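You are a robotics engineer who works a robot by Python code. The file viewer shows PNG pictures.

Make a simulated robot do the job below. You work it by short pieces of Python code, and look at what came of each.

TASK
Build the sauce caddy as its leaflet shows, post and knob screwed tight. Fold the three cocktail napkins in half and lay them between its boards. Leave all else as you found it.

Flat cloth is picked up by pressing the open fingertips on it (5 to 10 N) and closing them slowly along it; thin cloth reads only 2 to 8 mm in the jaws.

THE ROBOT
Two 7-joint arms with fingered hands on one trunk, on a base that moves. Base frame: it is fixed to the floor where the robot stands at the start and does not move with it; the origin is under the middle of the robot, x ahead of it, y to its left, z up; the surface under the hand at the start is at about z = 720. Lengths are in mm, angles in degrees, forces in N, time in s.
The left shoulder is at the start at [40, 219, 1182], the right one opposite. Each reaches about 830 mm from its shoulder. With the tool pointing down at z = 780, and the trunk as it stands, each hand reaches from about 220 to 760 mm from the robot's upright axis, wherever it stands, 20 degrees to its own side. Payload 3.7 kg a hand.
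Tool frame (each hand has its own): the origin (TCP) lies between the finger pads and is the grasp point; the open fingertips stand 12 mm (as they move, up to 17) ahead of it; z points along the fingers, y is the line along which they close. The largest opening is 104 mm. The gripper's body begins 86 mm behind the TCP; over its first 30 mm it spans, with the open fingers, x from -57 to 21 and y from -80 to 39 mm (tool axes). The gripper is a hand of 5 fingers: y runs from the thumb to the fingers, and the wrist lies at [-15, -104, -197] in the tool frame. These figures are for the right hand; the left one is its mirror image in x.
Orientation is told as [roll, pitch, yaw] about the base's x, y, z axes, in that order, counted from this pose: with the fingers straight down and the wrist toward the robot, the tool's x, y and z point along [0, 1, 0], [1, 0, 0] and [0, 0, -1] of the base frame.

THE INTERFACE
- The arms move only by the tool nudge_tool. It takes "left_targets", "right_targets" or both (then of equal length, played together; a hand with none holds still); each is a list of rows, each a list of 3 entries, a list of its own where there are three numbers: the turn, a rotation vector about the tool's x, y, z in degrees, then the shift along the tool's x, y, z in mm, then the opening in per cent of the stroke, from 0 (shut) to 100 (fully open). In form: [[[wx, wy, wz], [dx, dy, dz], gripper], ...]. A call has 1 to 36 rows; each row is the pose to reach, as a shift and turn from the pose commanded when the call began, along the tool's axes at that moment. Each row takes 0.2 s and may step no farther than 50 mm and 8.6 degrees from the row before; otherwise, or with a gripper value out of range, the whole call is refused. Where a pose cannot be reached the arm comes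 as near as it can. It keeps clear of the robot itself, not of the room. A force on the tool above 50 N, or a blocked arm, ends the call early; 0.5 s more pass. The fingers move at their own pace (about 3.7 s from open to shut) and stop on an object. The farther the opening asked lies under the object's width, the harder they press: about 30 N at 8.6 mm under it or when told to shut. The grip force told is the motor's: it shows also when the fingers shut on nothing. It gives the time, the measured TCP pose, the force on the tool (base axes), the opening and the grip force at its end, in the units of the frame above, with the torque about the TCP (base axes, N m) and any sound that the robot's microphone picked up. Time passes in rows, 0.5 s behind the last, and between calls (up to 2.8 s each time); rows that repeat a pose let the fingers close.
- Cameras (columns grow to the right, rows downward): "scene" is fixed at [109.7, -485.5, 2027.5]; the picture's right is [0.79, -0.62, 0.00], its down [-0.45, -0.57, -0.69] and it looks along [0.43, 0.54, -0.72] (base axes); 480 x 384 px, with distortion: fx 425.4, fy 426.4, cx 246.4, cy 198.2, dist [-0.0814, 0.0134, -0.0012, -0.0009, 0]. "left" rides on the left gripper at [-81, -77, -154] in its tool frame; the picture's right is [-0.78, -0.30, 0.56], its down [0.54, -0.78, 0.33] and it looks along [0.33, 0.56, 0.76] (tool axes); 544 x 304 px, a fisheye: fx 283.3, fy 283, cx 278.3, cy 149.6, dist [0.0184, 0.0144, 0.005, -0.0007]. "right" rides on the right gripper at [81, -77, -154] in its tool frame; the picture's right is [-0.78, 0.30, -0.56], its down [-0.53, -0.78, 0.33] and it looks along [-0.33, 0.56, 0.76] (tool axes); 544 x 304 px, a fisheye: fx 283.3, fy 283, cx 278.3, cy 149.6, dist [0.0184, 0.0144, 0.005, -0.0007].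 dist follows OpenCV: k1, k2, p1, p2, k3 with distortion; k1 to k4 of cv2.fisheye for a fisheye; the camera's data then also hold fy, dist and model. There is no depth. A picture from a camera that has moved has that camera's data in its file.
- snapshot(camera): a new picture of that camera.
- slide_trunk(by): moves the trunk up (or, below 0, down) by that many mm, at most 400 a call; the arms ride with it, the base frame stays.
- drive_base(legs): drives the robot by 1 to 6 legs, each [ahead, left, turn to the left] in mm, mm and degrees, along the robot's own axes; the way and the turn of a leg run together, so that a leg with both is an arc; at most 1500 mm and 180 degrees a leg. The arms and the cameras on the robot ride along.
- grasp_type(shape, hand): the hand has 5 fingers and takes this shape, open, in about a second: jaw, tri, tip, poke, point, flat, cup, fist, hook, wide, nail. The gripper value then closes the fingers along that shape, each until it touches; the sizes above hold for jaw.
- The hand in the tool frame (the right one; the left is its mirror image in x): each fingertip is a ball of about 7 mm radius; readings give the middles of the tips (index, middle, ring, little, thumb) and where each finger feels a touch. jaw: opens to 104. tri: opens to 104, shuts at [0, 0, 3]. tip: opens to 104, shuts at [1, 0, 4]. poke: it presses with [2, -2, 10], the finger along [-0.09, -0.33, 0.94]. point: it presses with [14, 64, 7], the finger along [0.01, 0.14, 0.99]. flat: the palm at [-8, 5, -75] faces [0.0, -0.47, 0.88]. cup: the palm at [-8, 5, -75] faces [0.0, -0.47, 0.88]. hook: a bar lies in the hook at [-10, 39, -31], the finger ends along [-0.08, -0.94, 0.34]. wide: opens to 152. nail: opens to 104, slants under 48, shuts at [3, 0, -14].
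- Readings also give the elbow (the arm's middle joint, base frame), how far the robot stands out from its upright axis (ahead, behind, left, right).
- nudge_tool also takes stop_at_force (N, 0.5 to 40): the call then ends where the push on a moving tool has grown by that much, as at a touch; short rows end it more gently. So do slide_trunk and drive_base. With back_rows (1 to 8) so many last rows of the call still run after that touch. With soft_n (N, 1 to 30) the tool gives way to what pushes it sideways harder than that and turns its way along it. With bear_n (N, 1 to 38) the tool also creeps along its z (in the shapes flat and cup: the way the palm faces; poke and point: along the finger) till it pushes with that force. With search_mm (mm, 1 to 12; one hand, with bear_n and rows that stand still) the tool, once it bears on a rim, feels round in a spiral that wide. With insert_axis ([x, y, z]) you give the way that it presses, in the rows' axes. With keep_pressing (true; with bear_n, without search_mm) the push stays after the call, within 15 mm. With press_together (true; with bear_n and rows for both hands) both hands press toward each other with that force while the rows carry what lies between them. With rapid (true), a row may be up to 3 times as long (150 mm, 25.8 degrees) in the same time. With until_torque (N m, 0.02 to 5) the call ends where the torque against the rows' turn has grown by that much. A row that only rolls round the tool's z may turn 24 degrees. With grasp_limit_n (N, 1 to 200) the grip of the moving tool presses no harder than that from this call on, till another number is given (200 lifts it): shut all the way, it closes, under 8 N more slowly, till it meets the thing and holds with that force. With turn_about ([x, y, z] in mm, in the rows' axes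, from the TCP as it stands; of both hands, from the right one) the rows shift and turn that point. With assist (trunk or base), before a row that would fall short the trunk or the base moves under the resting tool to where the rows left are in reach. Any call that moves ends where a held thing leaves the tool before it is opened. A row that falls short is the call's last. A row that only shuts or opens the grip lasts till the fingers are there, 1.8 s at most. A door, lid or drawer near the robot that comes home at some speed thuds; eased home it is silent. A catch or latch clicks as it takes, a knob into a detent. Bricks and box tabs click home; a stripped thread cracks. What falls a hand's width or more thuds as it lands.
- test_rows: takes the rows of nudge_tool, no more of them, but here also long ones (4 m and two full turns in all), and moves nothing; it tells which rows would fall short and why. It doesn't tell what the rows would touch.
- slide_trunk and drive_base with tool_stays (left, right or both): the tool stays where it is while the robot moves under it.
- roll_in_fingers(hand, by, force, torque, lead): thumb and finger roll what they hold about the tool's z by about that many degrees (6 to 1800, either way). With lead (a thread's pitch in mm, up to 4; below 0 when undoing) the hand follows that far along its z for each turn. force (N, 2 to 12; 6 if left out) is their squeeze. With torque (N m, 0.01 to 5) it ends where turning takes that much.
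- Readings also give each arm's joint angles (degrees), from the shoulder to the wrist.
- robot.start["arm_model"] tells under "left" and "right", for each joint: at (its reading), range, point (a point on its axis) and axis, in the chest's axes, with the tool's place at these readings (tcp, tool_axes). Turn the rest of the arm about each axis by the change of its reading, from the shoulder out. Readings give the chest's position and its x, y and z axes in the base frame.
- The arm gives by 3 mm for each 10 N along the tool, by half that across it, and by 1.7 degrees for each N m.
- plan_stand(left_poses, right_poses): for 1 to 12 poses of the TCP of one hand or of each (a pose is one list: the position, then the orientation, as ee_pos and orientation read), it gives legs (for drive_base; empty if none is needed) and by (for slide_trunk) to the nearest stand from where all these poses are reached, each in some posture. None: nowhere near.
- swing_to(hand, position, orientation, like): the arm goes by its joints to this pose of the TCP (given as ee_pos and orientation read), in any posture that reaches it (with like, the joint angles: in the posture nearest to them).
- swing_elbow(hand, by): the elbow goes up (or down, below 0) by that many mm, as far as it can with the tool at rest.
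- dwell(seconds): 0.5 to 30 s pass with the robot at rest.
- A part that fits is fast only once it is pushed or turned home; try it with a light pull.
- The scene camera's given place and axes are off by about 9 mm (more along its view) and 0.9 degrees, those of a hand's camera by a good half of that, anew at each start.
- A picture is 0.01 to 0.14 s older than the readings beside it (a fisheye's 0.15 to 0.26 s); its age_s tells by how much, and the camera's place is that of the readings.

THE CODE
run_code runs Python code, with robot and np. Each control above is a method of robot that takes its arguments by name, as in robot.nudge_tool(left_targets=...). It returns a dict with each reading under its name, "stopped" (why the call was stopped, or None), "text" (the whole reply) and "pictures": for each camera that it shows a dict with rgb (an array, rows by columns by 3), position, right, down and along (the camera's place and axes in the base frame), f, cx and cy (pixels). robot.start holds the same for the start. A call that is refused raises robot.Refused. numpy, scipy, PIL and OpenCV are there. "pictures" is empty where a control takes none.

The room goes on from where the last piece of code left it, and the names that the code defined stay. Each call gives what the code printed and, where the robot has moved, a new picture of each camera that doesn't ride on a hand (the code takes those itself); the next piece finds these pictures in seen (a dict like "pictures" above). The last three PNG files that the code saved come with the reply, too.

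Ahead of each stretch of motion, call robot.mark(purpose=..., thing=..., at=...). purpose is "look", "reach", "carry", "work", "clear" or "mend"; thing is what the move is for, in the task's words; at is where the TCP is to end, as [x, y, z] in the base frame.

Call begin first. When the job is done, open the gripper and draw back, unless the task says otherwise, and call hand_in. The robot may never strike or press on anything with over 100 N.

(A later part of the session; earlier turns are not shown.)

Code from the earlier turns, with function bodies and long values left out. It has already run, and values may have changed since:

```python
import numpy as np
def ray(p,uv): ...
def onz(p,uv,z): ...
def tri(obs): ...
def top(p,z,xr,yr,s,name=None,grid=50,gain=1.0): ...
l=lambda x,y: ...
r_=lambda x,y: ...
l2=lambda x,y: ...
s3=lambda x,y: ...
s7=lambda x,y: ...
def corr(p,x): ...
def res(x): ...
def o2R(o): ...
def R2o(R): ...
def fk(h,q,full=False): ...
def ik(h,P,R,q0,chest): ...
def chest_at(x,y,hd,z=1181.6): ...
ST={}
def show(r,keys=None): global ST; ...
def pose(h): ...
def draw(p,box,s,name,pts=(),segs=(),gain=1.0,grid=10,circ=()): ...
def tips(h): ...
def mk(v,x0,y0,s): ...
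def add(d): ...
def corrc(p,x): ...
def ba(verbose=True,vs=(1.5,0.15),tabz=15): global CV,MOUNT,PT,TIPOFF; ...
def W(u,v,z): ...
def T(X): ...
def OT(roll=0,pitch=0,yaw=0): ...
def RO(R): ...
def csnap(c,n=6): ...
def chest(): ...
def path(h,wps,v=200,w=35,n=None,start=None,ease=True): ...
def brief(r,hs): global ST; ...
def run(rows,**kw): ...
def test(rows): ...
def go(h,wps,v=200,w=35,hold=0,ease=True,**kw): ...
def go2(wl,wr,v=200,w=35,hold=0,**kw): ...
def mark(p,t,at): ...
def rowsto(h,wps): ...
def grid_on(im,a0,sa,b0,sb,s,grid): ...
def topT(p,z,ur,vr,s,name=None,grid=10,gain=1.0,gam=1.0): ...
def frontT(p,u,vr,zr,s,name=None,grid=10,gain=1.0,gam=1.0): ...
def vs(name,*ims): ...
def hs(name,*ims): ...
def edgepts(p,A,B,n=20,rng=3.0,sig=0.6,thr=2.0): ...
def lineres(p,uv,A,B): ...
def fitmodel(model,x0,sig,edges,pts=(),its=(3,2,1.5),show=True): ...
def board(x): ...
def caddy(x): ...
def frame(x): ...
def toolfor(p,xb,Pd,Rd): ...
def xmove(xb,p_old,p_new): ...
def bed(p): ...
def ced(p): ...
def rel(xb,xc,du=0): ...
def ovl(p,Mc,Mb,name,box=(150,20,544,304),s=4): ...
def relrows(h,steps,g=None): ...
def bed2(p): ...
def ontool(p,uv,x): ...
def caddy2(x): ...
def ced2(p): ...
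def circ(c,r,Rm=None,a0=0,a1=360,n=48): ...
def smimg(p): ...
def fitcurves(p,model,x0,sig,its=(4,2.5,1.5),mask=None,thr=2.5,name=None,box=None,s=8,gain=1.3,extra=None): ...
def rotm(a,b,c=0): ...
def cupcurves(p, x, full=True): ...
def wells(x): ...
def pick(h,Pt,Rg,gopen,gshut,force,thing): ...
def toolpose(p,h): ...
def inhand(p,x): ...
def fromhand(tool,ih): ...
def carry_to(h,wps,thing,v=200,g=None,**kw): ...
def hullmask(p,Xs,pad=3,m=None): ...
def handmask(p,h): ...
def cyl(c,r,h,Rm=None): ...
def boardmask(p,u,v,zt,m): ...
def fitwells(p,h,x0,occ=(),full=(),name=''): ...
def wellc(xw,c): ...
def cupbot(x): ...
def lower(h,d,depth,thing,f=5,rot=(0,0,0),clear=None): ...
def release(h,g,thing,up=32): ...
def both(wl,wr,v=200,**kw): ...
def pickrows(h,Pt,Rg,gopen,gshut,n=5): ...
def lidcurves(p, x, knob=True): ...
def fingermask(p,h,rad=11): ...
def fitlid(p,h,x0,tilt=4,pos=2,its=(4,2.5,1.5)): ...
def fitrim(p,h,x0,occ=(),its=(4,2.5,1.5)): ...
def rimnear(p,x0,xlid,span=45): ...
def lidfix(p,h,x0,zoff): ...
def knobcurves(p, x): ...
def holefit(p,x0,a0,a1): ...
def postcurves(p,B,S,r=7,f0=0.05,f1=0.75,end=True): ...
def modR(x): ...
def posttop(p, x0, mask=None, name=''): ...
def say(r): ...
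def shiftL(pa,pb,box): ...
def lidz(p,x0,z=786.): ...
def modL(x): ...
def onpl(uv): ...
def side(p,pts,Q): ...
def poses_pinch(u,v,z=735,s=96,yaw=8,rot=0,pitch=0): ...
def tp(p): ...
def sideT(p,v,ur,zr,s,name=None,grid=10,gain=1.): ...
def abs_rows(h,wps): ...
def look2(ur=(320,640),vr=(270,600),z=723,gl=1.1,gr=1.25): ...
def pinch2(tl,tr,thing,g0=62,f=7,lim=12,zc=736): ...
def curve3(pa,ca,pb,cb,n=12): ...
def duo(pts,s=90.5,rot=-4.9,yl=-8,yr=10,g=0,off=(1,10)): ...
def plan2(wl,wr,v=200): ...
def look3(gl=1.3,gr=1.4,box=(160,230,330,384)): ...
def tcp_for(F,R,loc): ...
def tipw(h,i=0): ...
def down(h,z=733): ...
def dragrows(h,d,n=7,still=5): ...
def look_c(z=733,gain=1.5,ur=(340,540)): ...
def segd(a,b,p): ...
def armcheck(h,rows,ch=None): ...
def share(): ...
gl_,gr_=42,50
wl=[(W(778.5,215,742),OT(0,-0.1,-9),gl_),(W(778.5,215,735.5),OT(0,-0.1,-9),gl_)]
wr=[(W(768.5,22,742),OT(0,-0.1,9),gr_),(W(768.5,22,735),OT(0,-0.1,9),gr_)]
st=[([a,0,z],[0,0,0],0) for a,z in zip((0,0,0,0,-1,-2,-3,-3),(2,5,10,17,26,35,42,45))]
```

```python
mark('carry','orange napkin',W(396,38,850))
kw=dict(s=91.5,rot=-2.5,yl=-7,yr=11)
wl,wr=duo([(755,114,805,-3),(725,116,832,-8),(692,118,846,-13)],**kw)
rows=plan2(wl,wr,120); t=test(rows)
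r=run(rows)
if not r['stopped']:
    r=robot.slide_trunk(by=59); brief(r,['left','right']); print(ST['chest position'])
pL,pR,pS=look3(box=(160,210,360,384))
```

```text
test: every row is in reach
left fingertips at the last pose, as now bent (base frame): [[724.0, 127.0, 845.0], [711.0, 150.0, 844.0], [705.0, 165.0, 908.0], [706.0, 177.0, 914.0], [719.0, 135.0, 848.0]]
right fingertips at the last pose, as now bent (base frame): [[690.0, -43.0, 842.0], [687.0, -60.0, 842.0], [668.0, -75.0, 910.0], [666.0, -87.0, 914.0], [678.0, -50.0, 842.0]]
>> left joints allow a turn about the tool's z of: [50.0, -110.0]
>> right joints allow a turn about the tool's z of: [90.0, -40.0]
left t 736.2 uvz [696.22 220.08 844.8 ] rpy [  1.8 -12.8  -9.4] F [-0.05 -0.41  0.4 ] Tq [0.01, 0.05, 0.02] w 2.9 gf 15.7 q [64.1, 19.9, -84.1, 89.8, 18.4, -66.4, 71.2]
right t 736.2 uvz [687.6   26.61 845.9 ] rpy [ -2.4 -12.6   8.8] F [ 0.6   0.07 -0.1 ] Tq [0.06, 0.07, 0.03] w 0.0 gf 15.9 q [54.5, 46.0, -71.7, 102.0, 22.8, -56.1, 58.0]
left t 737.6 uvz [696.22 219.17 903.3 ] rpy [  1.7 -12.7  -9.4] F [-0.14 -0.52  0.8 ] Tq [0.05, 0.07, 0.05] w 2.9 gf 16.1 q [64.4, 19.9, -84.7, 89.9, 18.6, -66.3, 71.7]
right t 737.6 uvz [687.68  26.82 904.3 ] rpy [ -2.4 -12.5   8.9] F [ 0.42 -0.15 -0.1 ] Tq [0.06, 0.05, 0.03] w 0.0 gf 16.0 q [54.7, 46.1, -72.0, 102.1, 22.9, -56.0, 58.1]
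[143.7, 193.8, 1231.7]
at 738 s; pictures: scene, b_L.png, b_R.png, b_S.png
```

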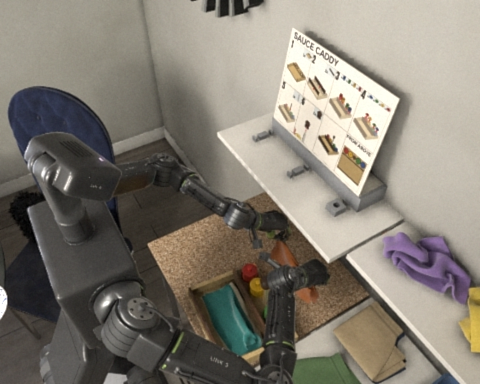

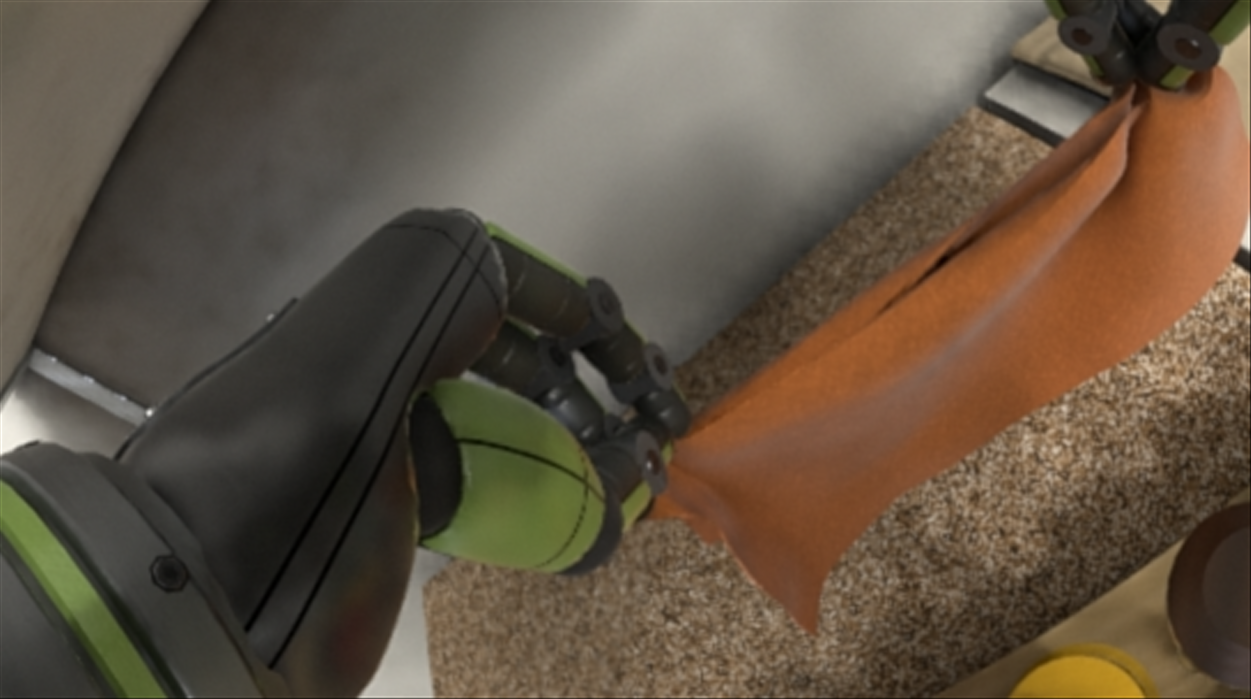

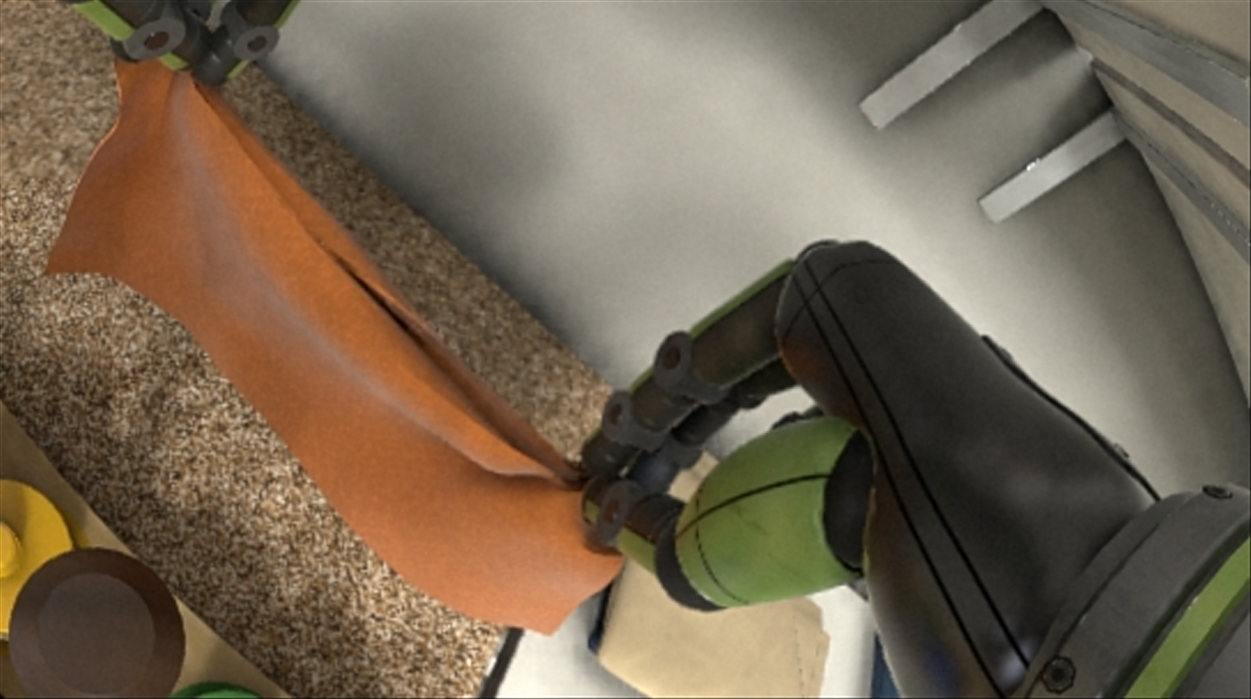

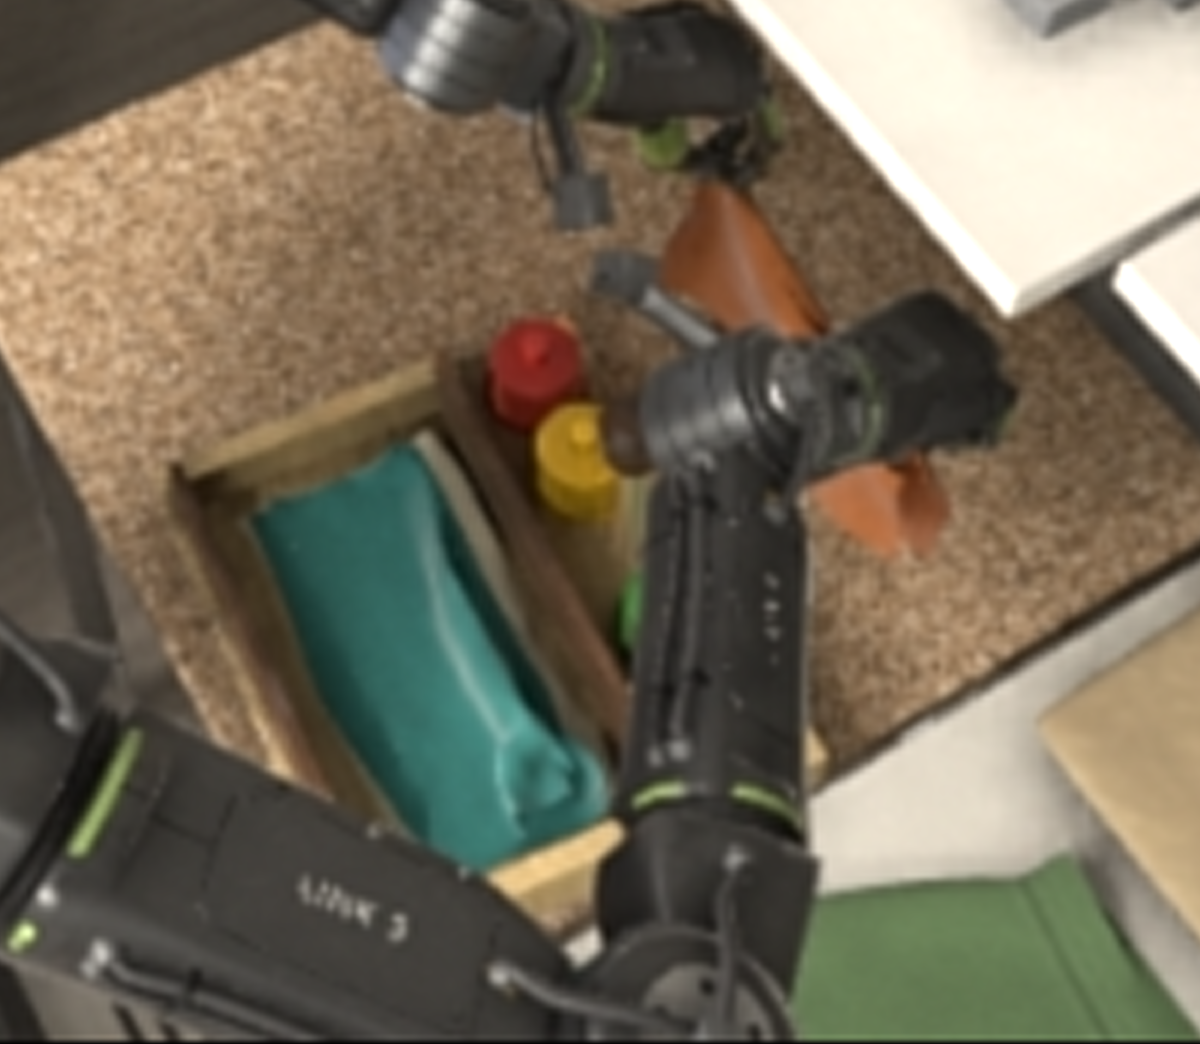

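```python
a1,b1=duo([(660,119,962,-22),(634,120,1008,-24),(590,121,1020,-13)],s=91,rot=-3,yl=-7,yr=11)
a2,b2=duo([(540,122,1012,0),(485,124,965,10),(436,126,905,16),(404,128,866,19)],s=89.8,rot=-4.9,yl=-7,yr=11)
wl,wr=a1+a2,b1+b2
rows=plan2(wl,wr,150); print(len(rows['left'])); t=test(rows)
if 'every row' in t['text']:
    mark('carry','orange napkin',wr[-1][0]); r=run(rows); r=robot.dwell(seconds=0.5)
    pL,pR,pS=look3()
```

```text
17
test: every row is in reach
left fingertips at the last pose, as now bent (base frame): [[441.0, 168.0, 861.0], [431.0, 192.0, 869.0], [461.0, 200.0, 928.0], [466.0, 212.0, 933.0], [440.0, 176.0, 867.0]]
right fingertips at the last pose, as now bent (base frame): [[400.0, 2.0, 861.0], [397.0, -14.0, 861.0], [414.0, -37.0, 928.0], [414.0, -49.0, 931.0], [389.0, -4.0, 866.0]]
>> left joints allow a turn about the tool's z of: [230.0, -90.0]
>> right joints allow a turn about the tool's z of: [100.0, -230.0]
>> stopped in row 7 (left hand): the held thing left the tool; the commanded pose is now the measured one
left t 740.0 uvz [ 598.52  222.27 1019.3 ] rpy [  2.  -14.1 -10.5] F [-0.16 -0.32  0.6 ] Tq [0.04, 0.06, 0.05] w 0.0 gf 3.3 q [70.4, 25.1, -78.5, 119.3, 25.2, -91.0, 74.3]
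right t 740.0 uvz [ 587.82   30.26 1019.1 ] rpy [ -2.7 -14.    8.4] F [ 0.42 -0.15 -0.2 ] Tq [0.04, 0.05, 0.03] w 0.0 gf 16.5 q [59.8, 56.7, -65.6, 132.2, 30.3, -77.6, 63.3]
at 742 s; pictures: scene, b_L.png, b_R.png, b_S.png
```

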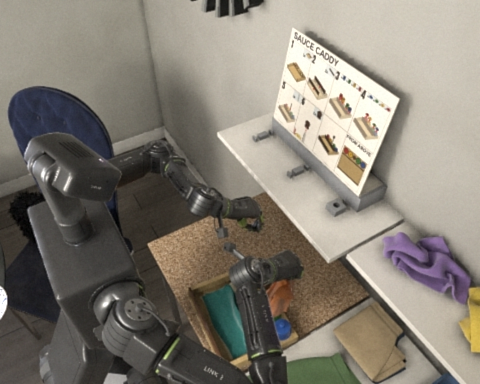

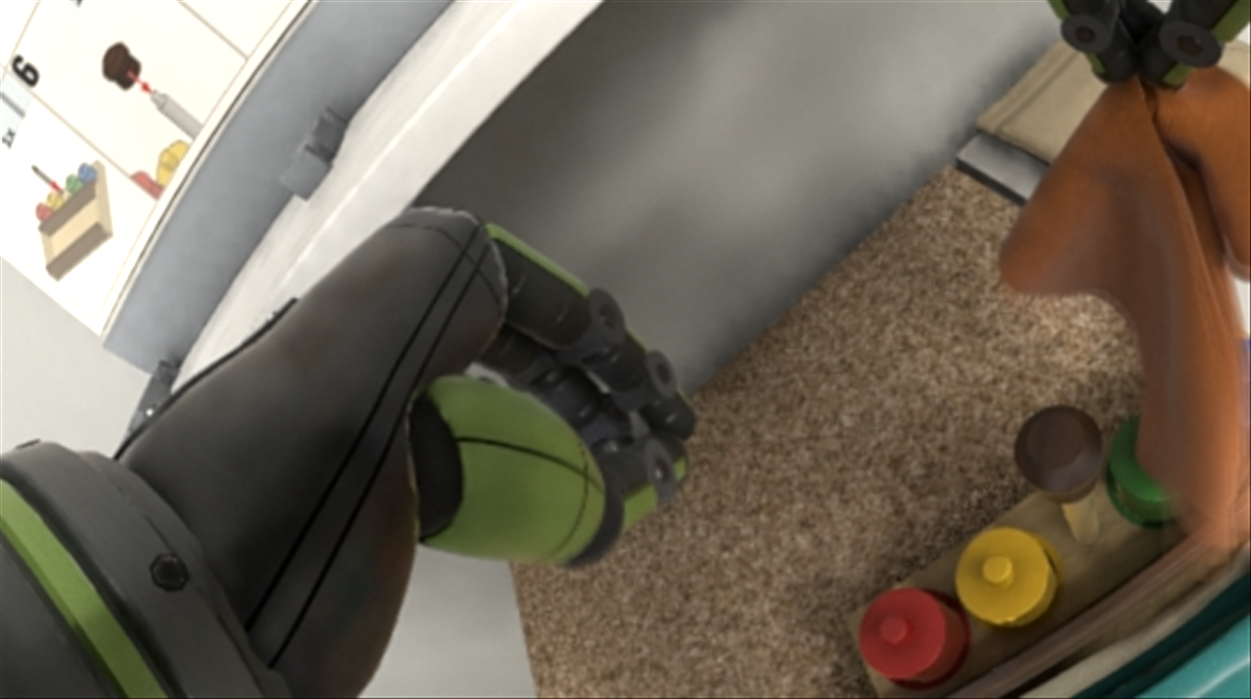

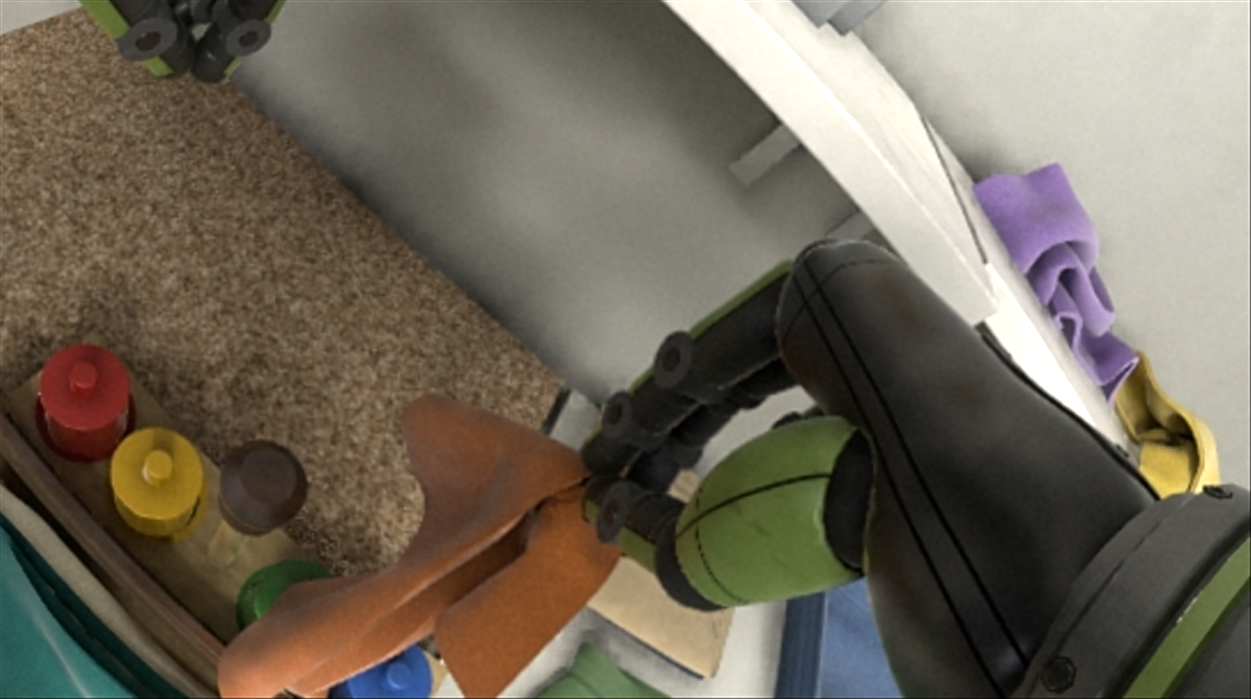

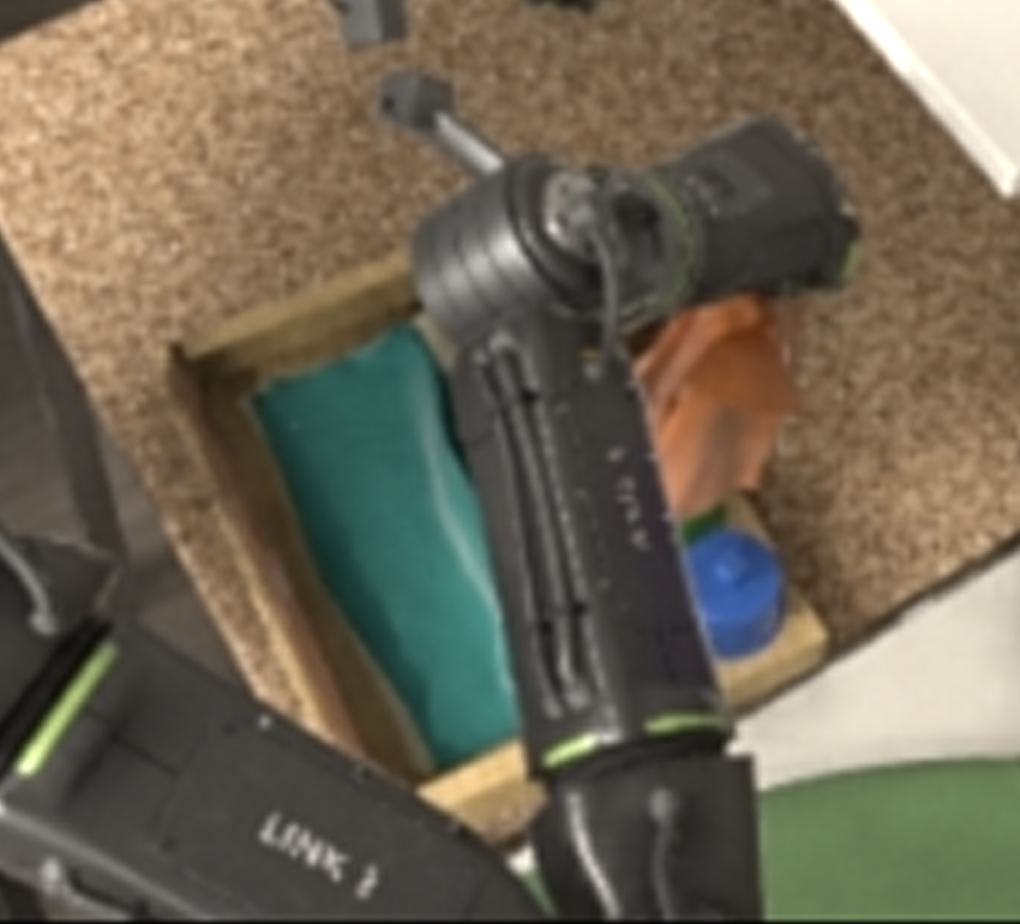

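```python
r=robot.dwell(seconds=1.5); brief(r,['left','right'])
pL,pR,pS=look3(gl=1.2,gr=1.2,box=(180,230,340,384))
print(ST['left_fingertips'],ST['right_fingertips'])
```

```text
>> left_mean force: [0.07, -0.03, 0.26]
>> right_mean force: [0.49, -0.23, -0.17]
left t 743.7 uvz [ 598.42  222.25 1019.2 ] rpy [  2.  -14.1 -10.5] F [0.  0.  0.2] Tq [0.0, 0.03, 0.0] w 0.0 gf 3.0 q [70.4, 25.1, -78.5, 119.3, 25.1, -91.0, 74.3]
right t 743.7 uvz [ 587.89   30.47 1018.8 ] rpy [ -2.7 -14.1   8.5] F [ 0.42 -0.15 -0.1 ] Tq [0.04, 0.06, 0.02] w 0.0 gf 16.0 q [59.7, 56.7, -65.6, 132.2, 30.3, -77.5, 63.3]
[[-9.9, 7.7, 3.9], [9.6, -0.8, 2.0], [24.9, -6.0, -60.5], [36.0, -7.1, -66.2], [-1.8, -1.7, 1.3]] [[9.3, 3.0, 4.0], [-7.0, 0.1, 3.7], [-25.6, -4.8, -65.2], [-37.6, -6.1, -69.6], [3.0, -9.6, 2.2]]
at 744 s; pictures: scene, b_L.png, b_R.png, b_S.png
```

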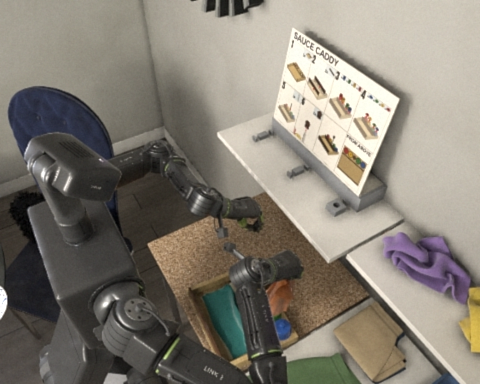

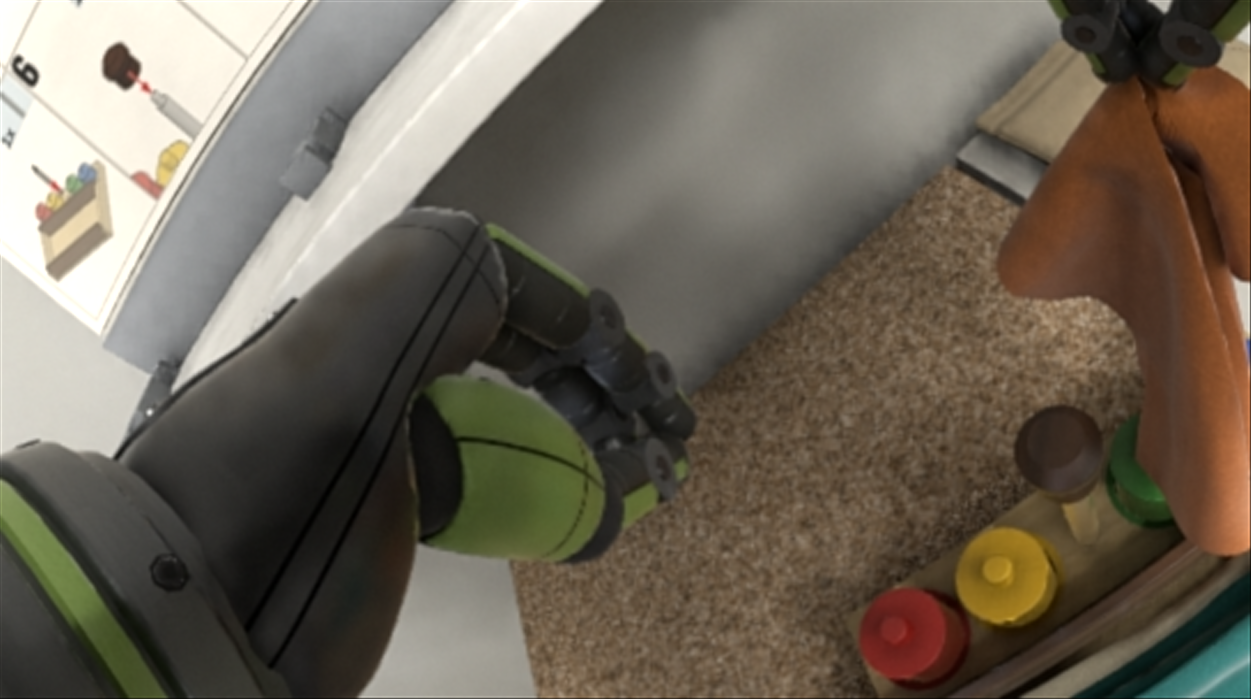

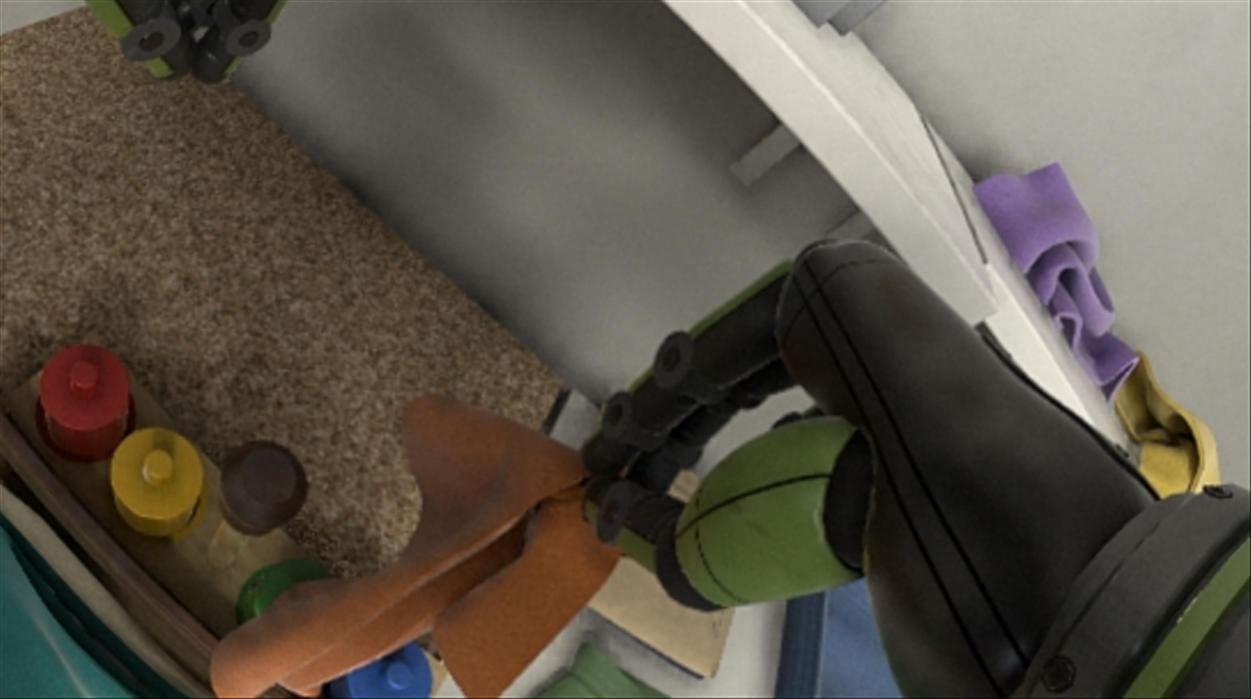

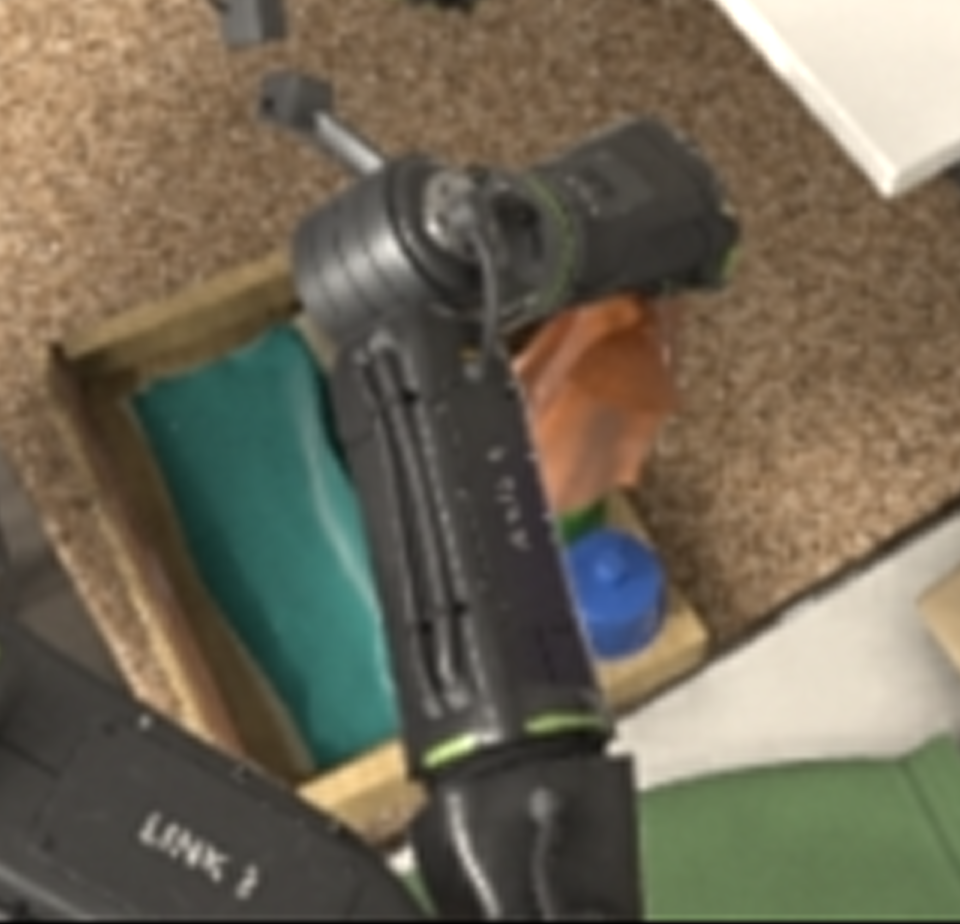

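```python
def tri2(a,b,s=2.3):
    o1=np.array(pL['position'],float); o2=np.array(pR['position'],float)
    d1=np.ravel(ray(pL,np.array(a)/s)); d2=np.ravel(ray(pR,np.array(b)/s))
    t=np.linalg.lstsq(np.c_[d1,-d2],o2-o1,rcond=None)[0]; X1=o1+t[0]*d1; X2=o2+t[1]*d2
    return T((X1+X2)/2).round(0),round(np.linalg.norm(X1-X2),1)
print(T(pL['position']),T(pR['position']))
print('knob',tri2((1058,447),(263,482)),'red',tri2((895,630),(83,375)))
print('lobeA',tri2((1003,275),(412,402)),'lobeB',tri2((1222,552),(222,682)),'pinch',tri2((1143,82),(585,478)))
cp,cR=chest()
for sh in ((0,0,0),(35,53,0)):
  q=np.array(ST['right_joint angles'],float)
  for p in [(520,30,1035,-3,9),(475,100,1035,8,9),(475,250,1035,5,12),(490,400,1025,0,20),(500,500,1000,0,25),(510,480,940,0,22),(520,410,850,0,16),(520,330,755,0,9)]:
    q,e,pts=ik('right',W(*p[:3]),OT(0,p[3],p[4]),q,(cp+W(*sh),cR)); print(sh,p,round(e,1),q.round(0),T(pts[3]).round(0),T(pts[5]).round(0))
```

```text
[ 474.67  159.25 1148.42] [ 464.37  104.18 1149.11]
knob (array([588., 116., 851.]), np.float64(1.9)) red (array([601., 248., 750.]), np.float64(0.8))
lobeA (array([651.,  84., 893.]), np.float64(3.6)) lobeB (array([513.,  74., 760.]), np.float64(0.2)) pinch (array([594.,  33., 996.]), np.float64(1.2))
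(0, 0, 0) (520, 30, 1035, -3, 9) 0.0 [ 64.  60. -62. 139.  49. -86.  64.] [ 321. -275. 1162.] [ 409.   -3. 1227.]
(0, 0, 0) (475, 100, 1035, 8, 9) 0.0 [  70.   41.  -66.  138.   58. -103.   76.] [ 398. -206. 1154.] [ 402.   73. 1245.]
(0, 0, 0) (475, 250, 1035, 5, 12) 0.0 [  74.   11.  -75.  123.   49. -109.   86.] [ 464.  -53. 1151.] [ 393.  217. 1241.]
(0, 0, 0) (490, 400, 1025, 0, 20) 0.0 [ 77. -11. -82.  98.  41. -98.  80.] [ 460.   69. 1165.] [ 397.  350. 1222.]
(0, 0, 0) (500, 500, 1000, 0, 25) 22.4 [ 82. -20. -90.  80.  45. -77.  78.] [ 447.  118. 1188.] [ 417.  410. 1193.]
(0, 0, 0) (510, 480, 940, 0, 22) 10.9 [ 70. -20. -90.  76.  34. -80.  76.] [ 432.  118. 1131.] [ 420.  411. 1135.]
(0, 0, 0) (520, 410, 850, 0, 16) 0.0 [ 62. -12. -97.  79.  26. -78.  84.] [ 428.   76. 1086.] [ 424.  367. 1047.]
(0, 0, 0) (520, 330, 755, 0, 9) 0.0 [  54.   -2. -104.   81.   16.  -74.   94.] [ 412.   19. 1041.] [419. 299. 952.]
(35, 53, 0) (520, 30, 1035, -3, 9) 16.0 [ 116.   76. -117.  141.   59.  -63.   64.] [ 284. -261. 1263.] [ 431.   -9. 1232.]
(35, 53, 0) (475, 100, 1035, 8, 9) 21.3 [ 138.   44. -138.  141.   76.  -54.   86.] [ 365. -169. 1395.] [ 433.   78. 1251.]
(35, 53, 0) (475, 250, 1035, 5, 12) 0.0 [ 128.   13. -119.  136.   70.  -61.  117.] [ 446.  -11. 1417.] [ 393.  217. 1241.]
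(35, 53, 0) (490, 400, 1025, 0, 20) 0.0 [ 123.  -10. -114.  113.   70.  -61.  114.] [ 457.  118. 1392.] [ 397.  350. 1222.]
(35, 53, 0) (500, 500, 1000, 0, 25) 0.0 [ 101.  -20. -104.   91.   62.  -72.   96.] [ 481.  170. 1282.] [ 412.  442. 1197.]
(35, 53, 0) (510, 480, 940, 0, 22) 0.0 [  95.  -19. -111.   91.   55.  -70.  102.] [ 487.  165. 1250.] [ 419.  427. 1137.]
(35, 53, 0) (520, 410, 850, 0, 16) 0.0 [  86.  -12. -122.   96.   42.  -69.  114.] [ 499.  127. 1198.] [ 424.  367. 1047.]
(35, 53, 0) (520, 330, 755, 0, 9) 0.0 [  75.   -4. -132.   95.   28.  -69.  125.] [ 495.   83. 1136.] [419. 299. 952.]
at 744 s; pictures: none, as the robot has not moved
```

```python
wl=[(W(545,290,1015),OT(0,-4,-14),20),(W(510,430,990),OT(0,2,-20),45),(W(510,580,945),OT(-5,2,-26),60),(W(520,690,905),OT(-10,2,-30),60)]
wr=[(W(535,40,1036),OT(0,-3,8),0),(W(490,120,1040),OT(3,7,8),0),(W(485,290,1036),OT(12,5,6),0),(W(510,480,1015),OT(24,0,4),0)]
rows=plan2(wl,wr,135); print(len(rows['left'])); t=test(rows)
for o in armcheck('left',rows['left'])[::4]: print(o)
for o in armcheck('right',rows['right'])[::4]: print(o)
```

```text
22
test: every row is in reach
left fingertips at the last pose, as now bent (base frame): [[597.0, 613.0, 901.0], [601.0, 633.0, 900.0], [614.0, 657.0, 960.0], [620.0, 667.0, 963.0], [594.0, 625.0, 903.0]]
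right fingertips at the last pose, as now bent (base frame): [[566.0, 428.0, 1014.0], [563.0, 414.0, 1007.0], [556.0, 369.0, 1064.0], [554.0, 357.0, 1063.0], [554.0, 422.0, 1013.0]]
(371, 187, [433.0, 554.0, 1137.0], [450.0, 266.0, 1189.0], 121, np.float64(0.0))
(431, 241, [385.0, 634.0, 1149.0], [433.0, 350.0, 1205.0], 132, np.float64(0.0))
(488, 320, [293.0, 710.0, 1176.0], [425.0, 448.0, 1196.0], 135, np.float64(0.0))
(554, 405, [202.0, 742.0, 1213.0], [426.0, 556.0, 1172.0], 128, np.float64(0.0))
(631, 492, [170.0, 745.0, 1229.0], [439.0, 670.0, 1138.0], 110, np.float64(0.0))
(709, 575, [188.0, 743.0, 1215.0], [458.0, 773.0, 1103.0], 85, np.float64(0.0))
(366, 169, [328.0, -266.0, 1146.0], [436.0, 2.0, 1196.0], 133, np.float64(0.0))
(404, 182, [380.0, -226.0, 1153.0], [418.0, 50.0, 1244.0], 136, np.float64(0.0))
(368, 199, [436.0, -137.0, 1140.0], [410.0, 136.0, 1245.0], 131, np.float64(0.0))
(322, 251, [458.0, -50.0, 1130.0], [404.0, 219.0, 1235.0], 121, np.float64(0.0))
(289, 321, [456.0, 27.0, 1125.0], [404.0, 300.0, 1217.0], 107, np.float64(0.0))
(282, 392, [440.0, 89.0, 1122.0], [412.0, 373.0, 1192.0], 90, np.float64(0.0))
at 744 s; pictures: scene
```

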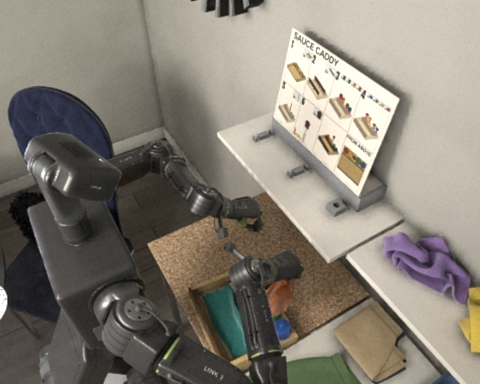

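```python
mark('mend','orange napkin',wr[-1][0]); r=run(rows); r=robot.dwell(seconds=1.0)
pL,pR,pS=look3(gl=1.1,gr=1.1,box=(110,170,310,350))
```

```text
>> left joints allow a turn about the tool's z of: [120.0, -210.0]
>> right joints allow a turn about the tool's z of: [30.0, -100.0]
left t 749.4 uvz [520.29 690.48 903.5 ] rpy [-10.2   2.2 -30.1] F [-0.1  -0.01  0.5 ] Tq [0.02, 0.01, 0.02] w 59.2 gf 0.0 q [52.2, 86.4, -74.0, 84.1, 125.5, -47.5, -49.2]
right t 749.4 uvz [ 511.78  480.41 1013.7 ] rpy [24.  -0.1  4. ] F [-0.14 -0.52 -0.1 ] Tq [0.03, -0.02, 0.02] w 0.0 gf 16.4 q [80.6, -13.5, -89.7, 89.2, 39.4, -78.3, 110.4]
at 751 s; pictures: scene, b_L.png, b_R.png, b_S.png
```

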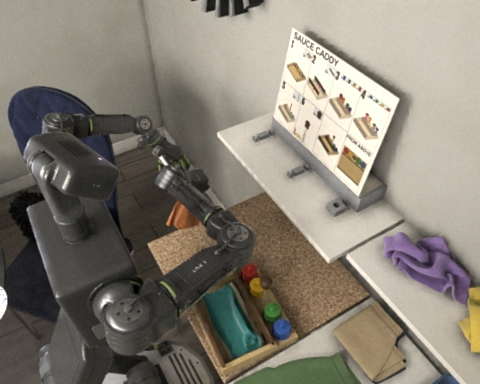

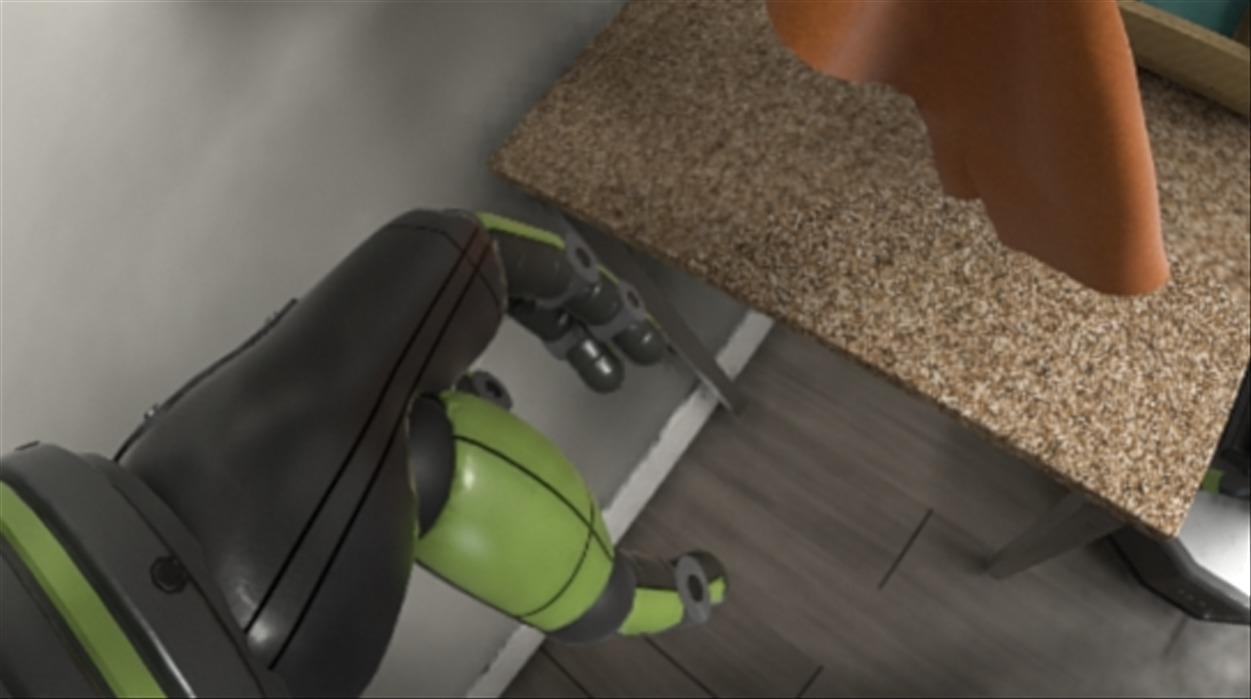

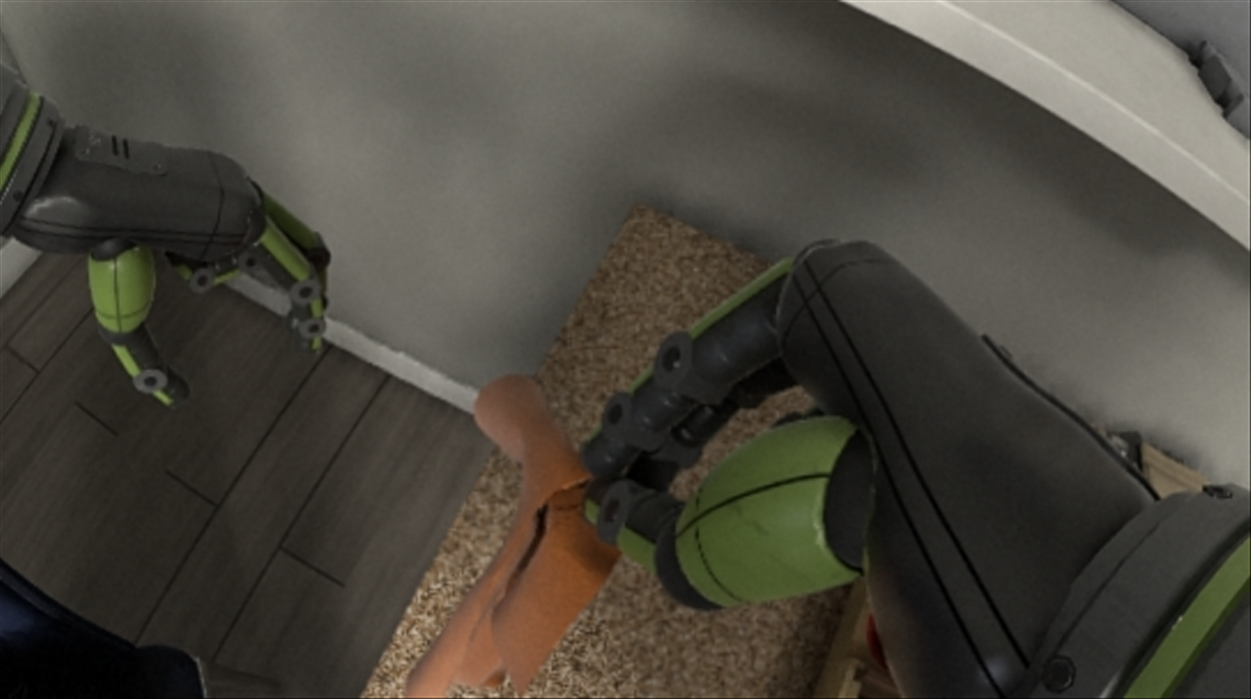

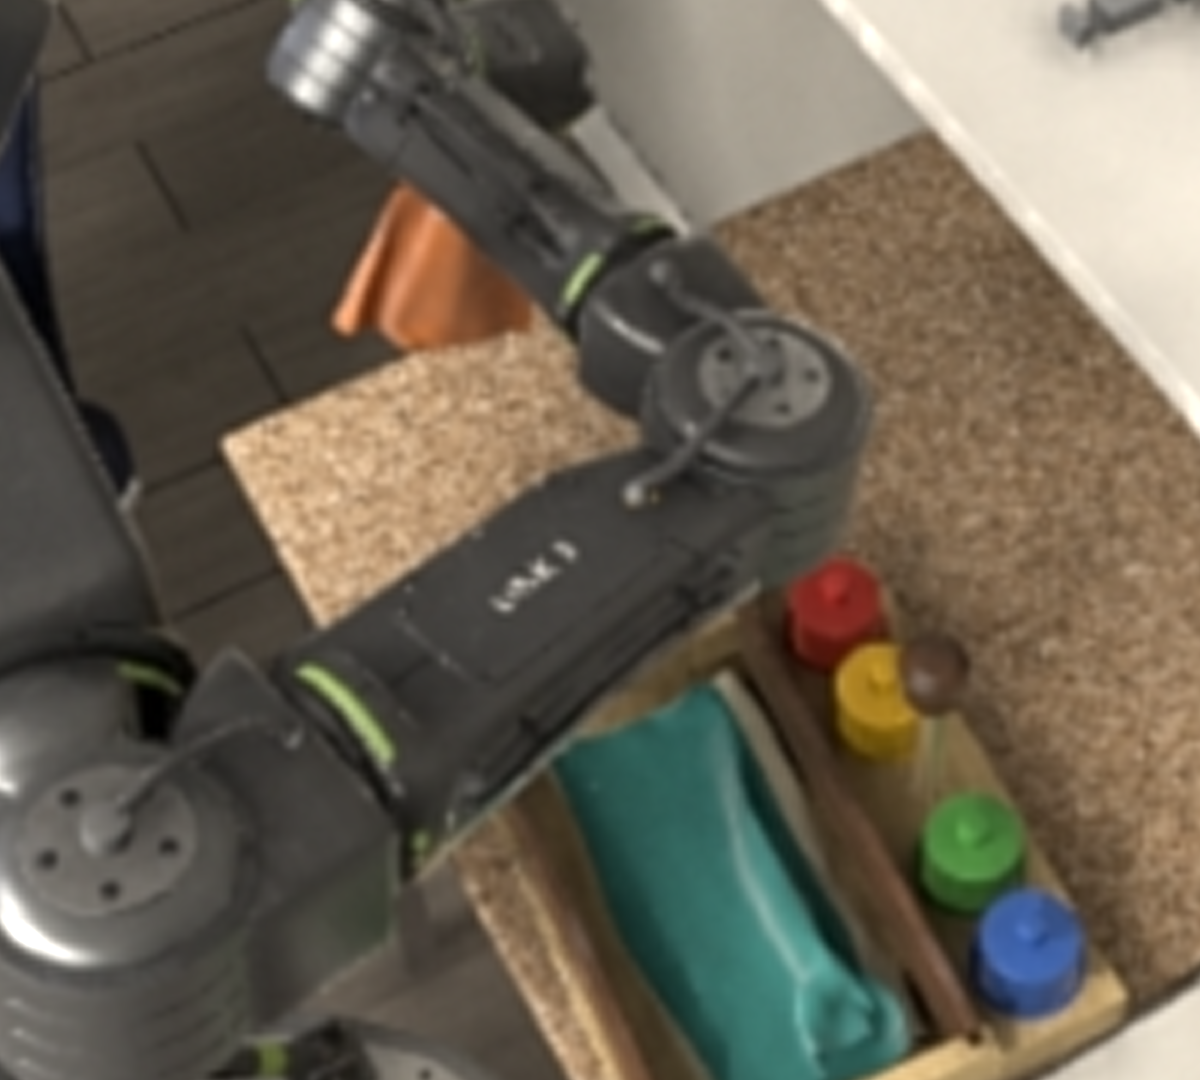

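```python
print(T(pL['position']),T(pR['position']))
def t3(*obs):
    X,e=tri([(p,np.array(uv,float)) for p,uv in obs]); return T(X).round(0),np.round(e,1)
S=lambda x,y:(110+x/6,170+y/6); L=lambda x,y:(x/2.3,y/2.3)
print('B',t3((pL,L(1150,290)),(pS,S(345,332))))
print('A',t3((pL,L(790,45)),(pR,L(505,385))))
for a in ((1000,242),(960,198),(945,195)):
    for b in ((410,350),(528,330)): print(a,b,t3((pL,L(*a)),(pS,S(*b))))
pS2=csnap('scene',16); draw(pS2,(155,185,215,240),16,'b_S.png',grid=0,gain=1.2)
draw(pL,(320,0,544,150),5,'b_L.png',grid=0,gain=1.6); draw(pR,(160,150,300,304),6,'b_R.png',grid=0,gain=1.6)
```

```text
[ 434.79  681.36 1073.01] [ 433.49  487.65 1191.95]
B (array([415., 530., 826.]), array([0.6, 0.6]))
A (array([565., 548., 914.]), array([2.4, 2.4]))
(1000, 242) (410, 350) (array([469., 525., 793.]), array([18.1, 18.1]))
(1000, 242) (528, 330) (array([508., 510., 777.]), array([16.9, 16.9]))
(960, 198) (410, 350) (array([480., 520., 806.]), array([31.3, 31.3]))
(960, 198) (528, 330) (array([520., 504., 786.]), array([2.3, 2.3]))
(945, 195) (410, 350) (array([483., 522., 806.]), array([34.7, 34.7]))
(945, 195) (528, 330) (array([524., 506., 785.]), array([1.5, 1.5]))
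at 751 s; pictures: b_S.png, b_L.png, b_R.png
```

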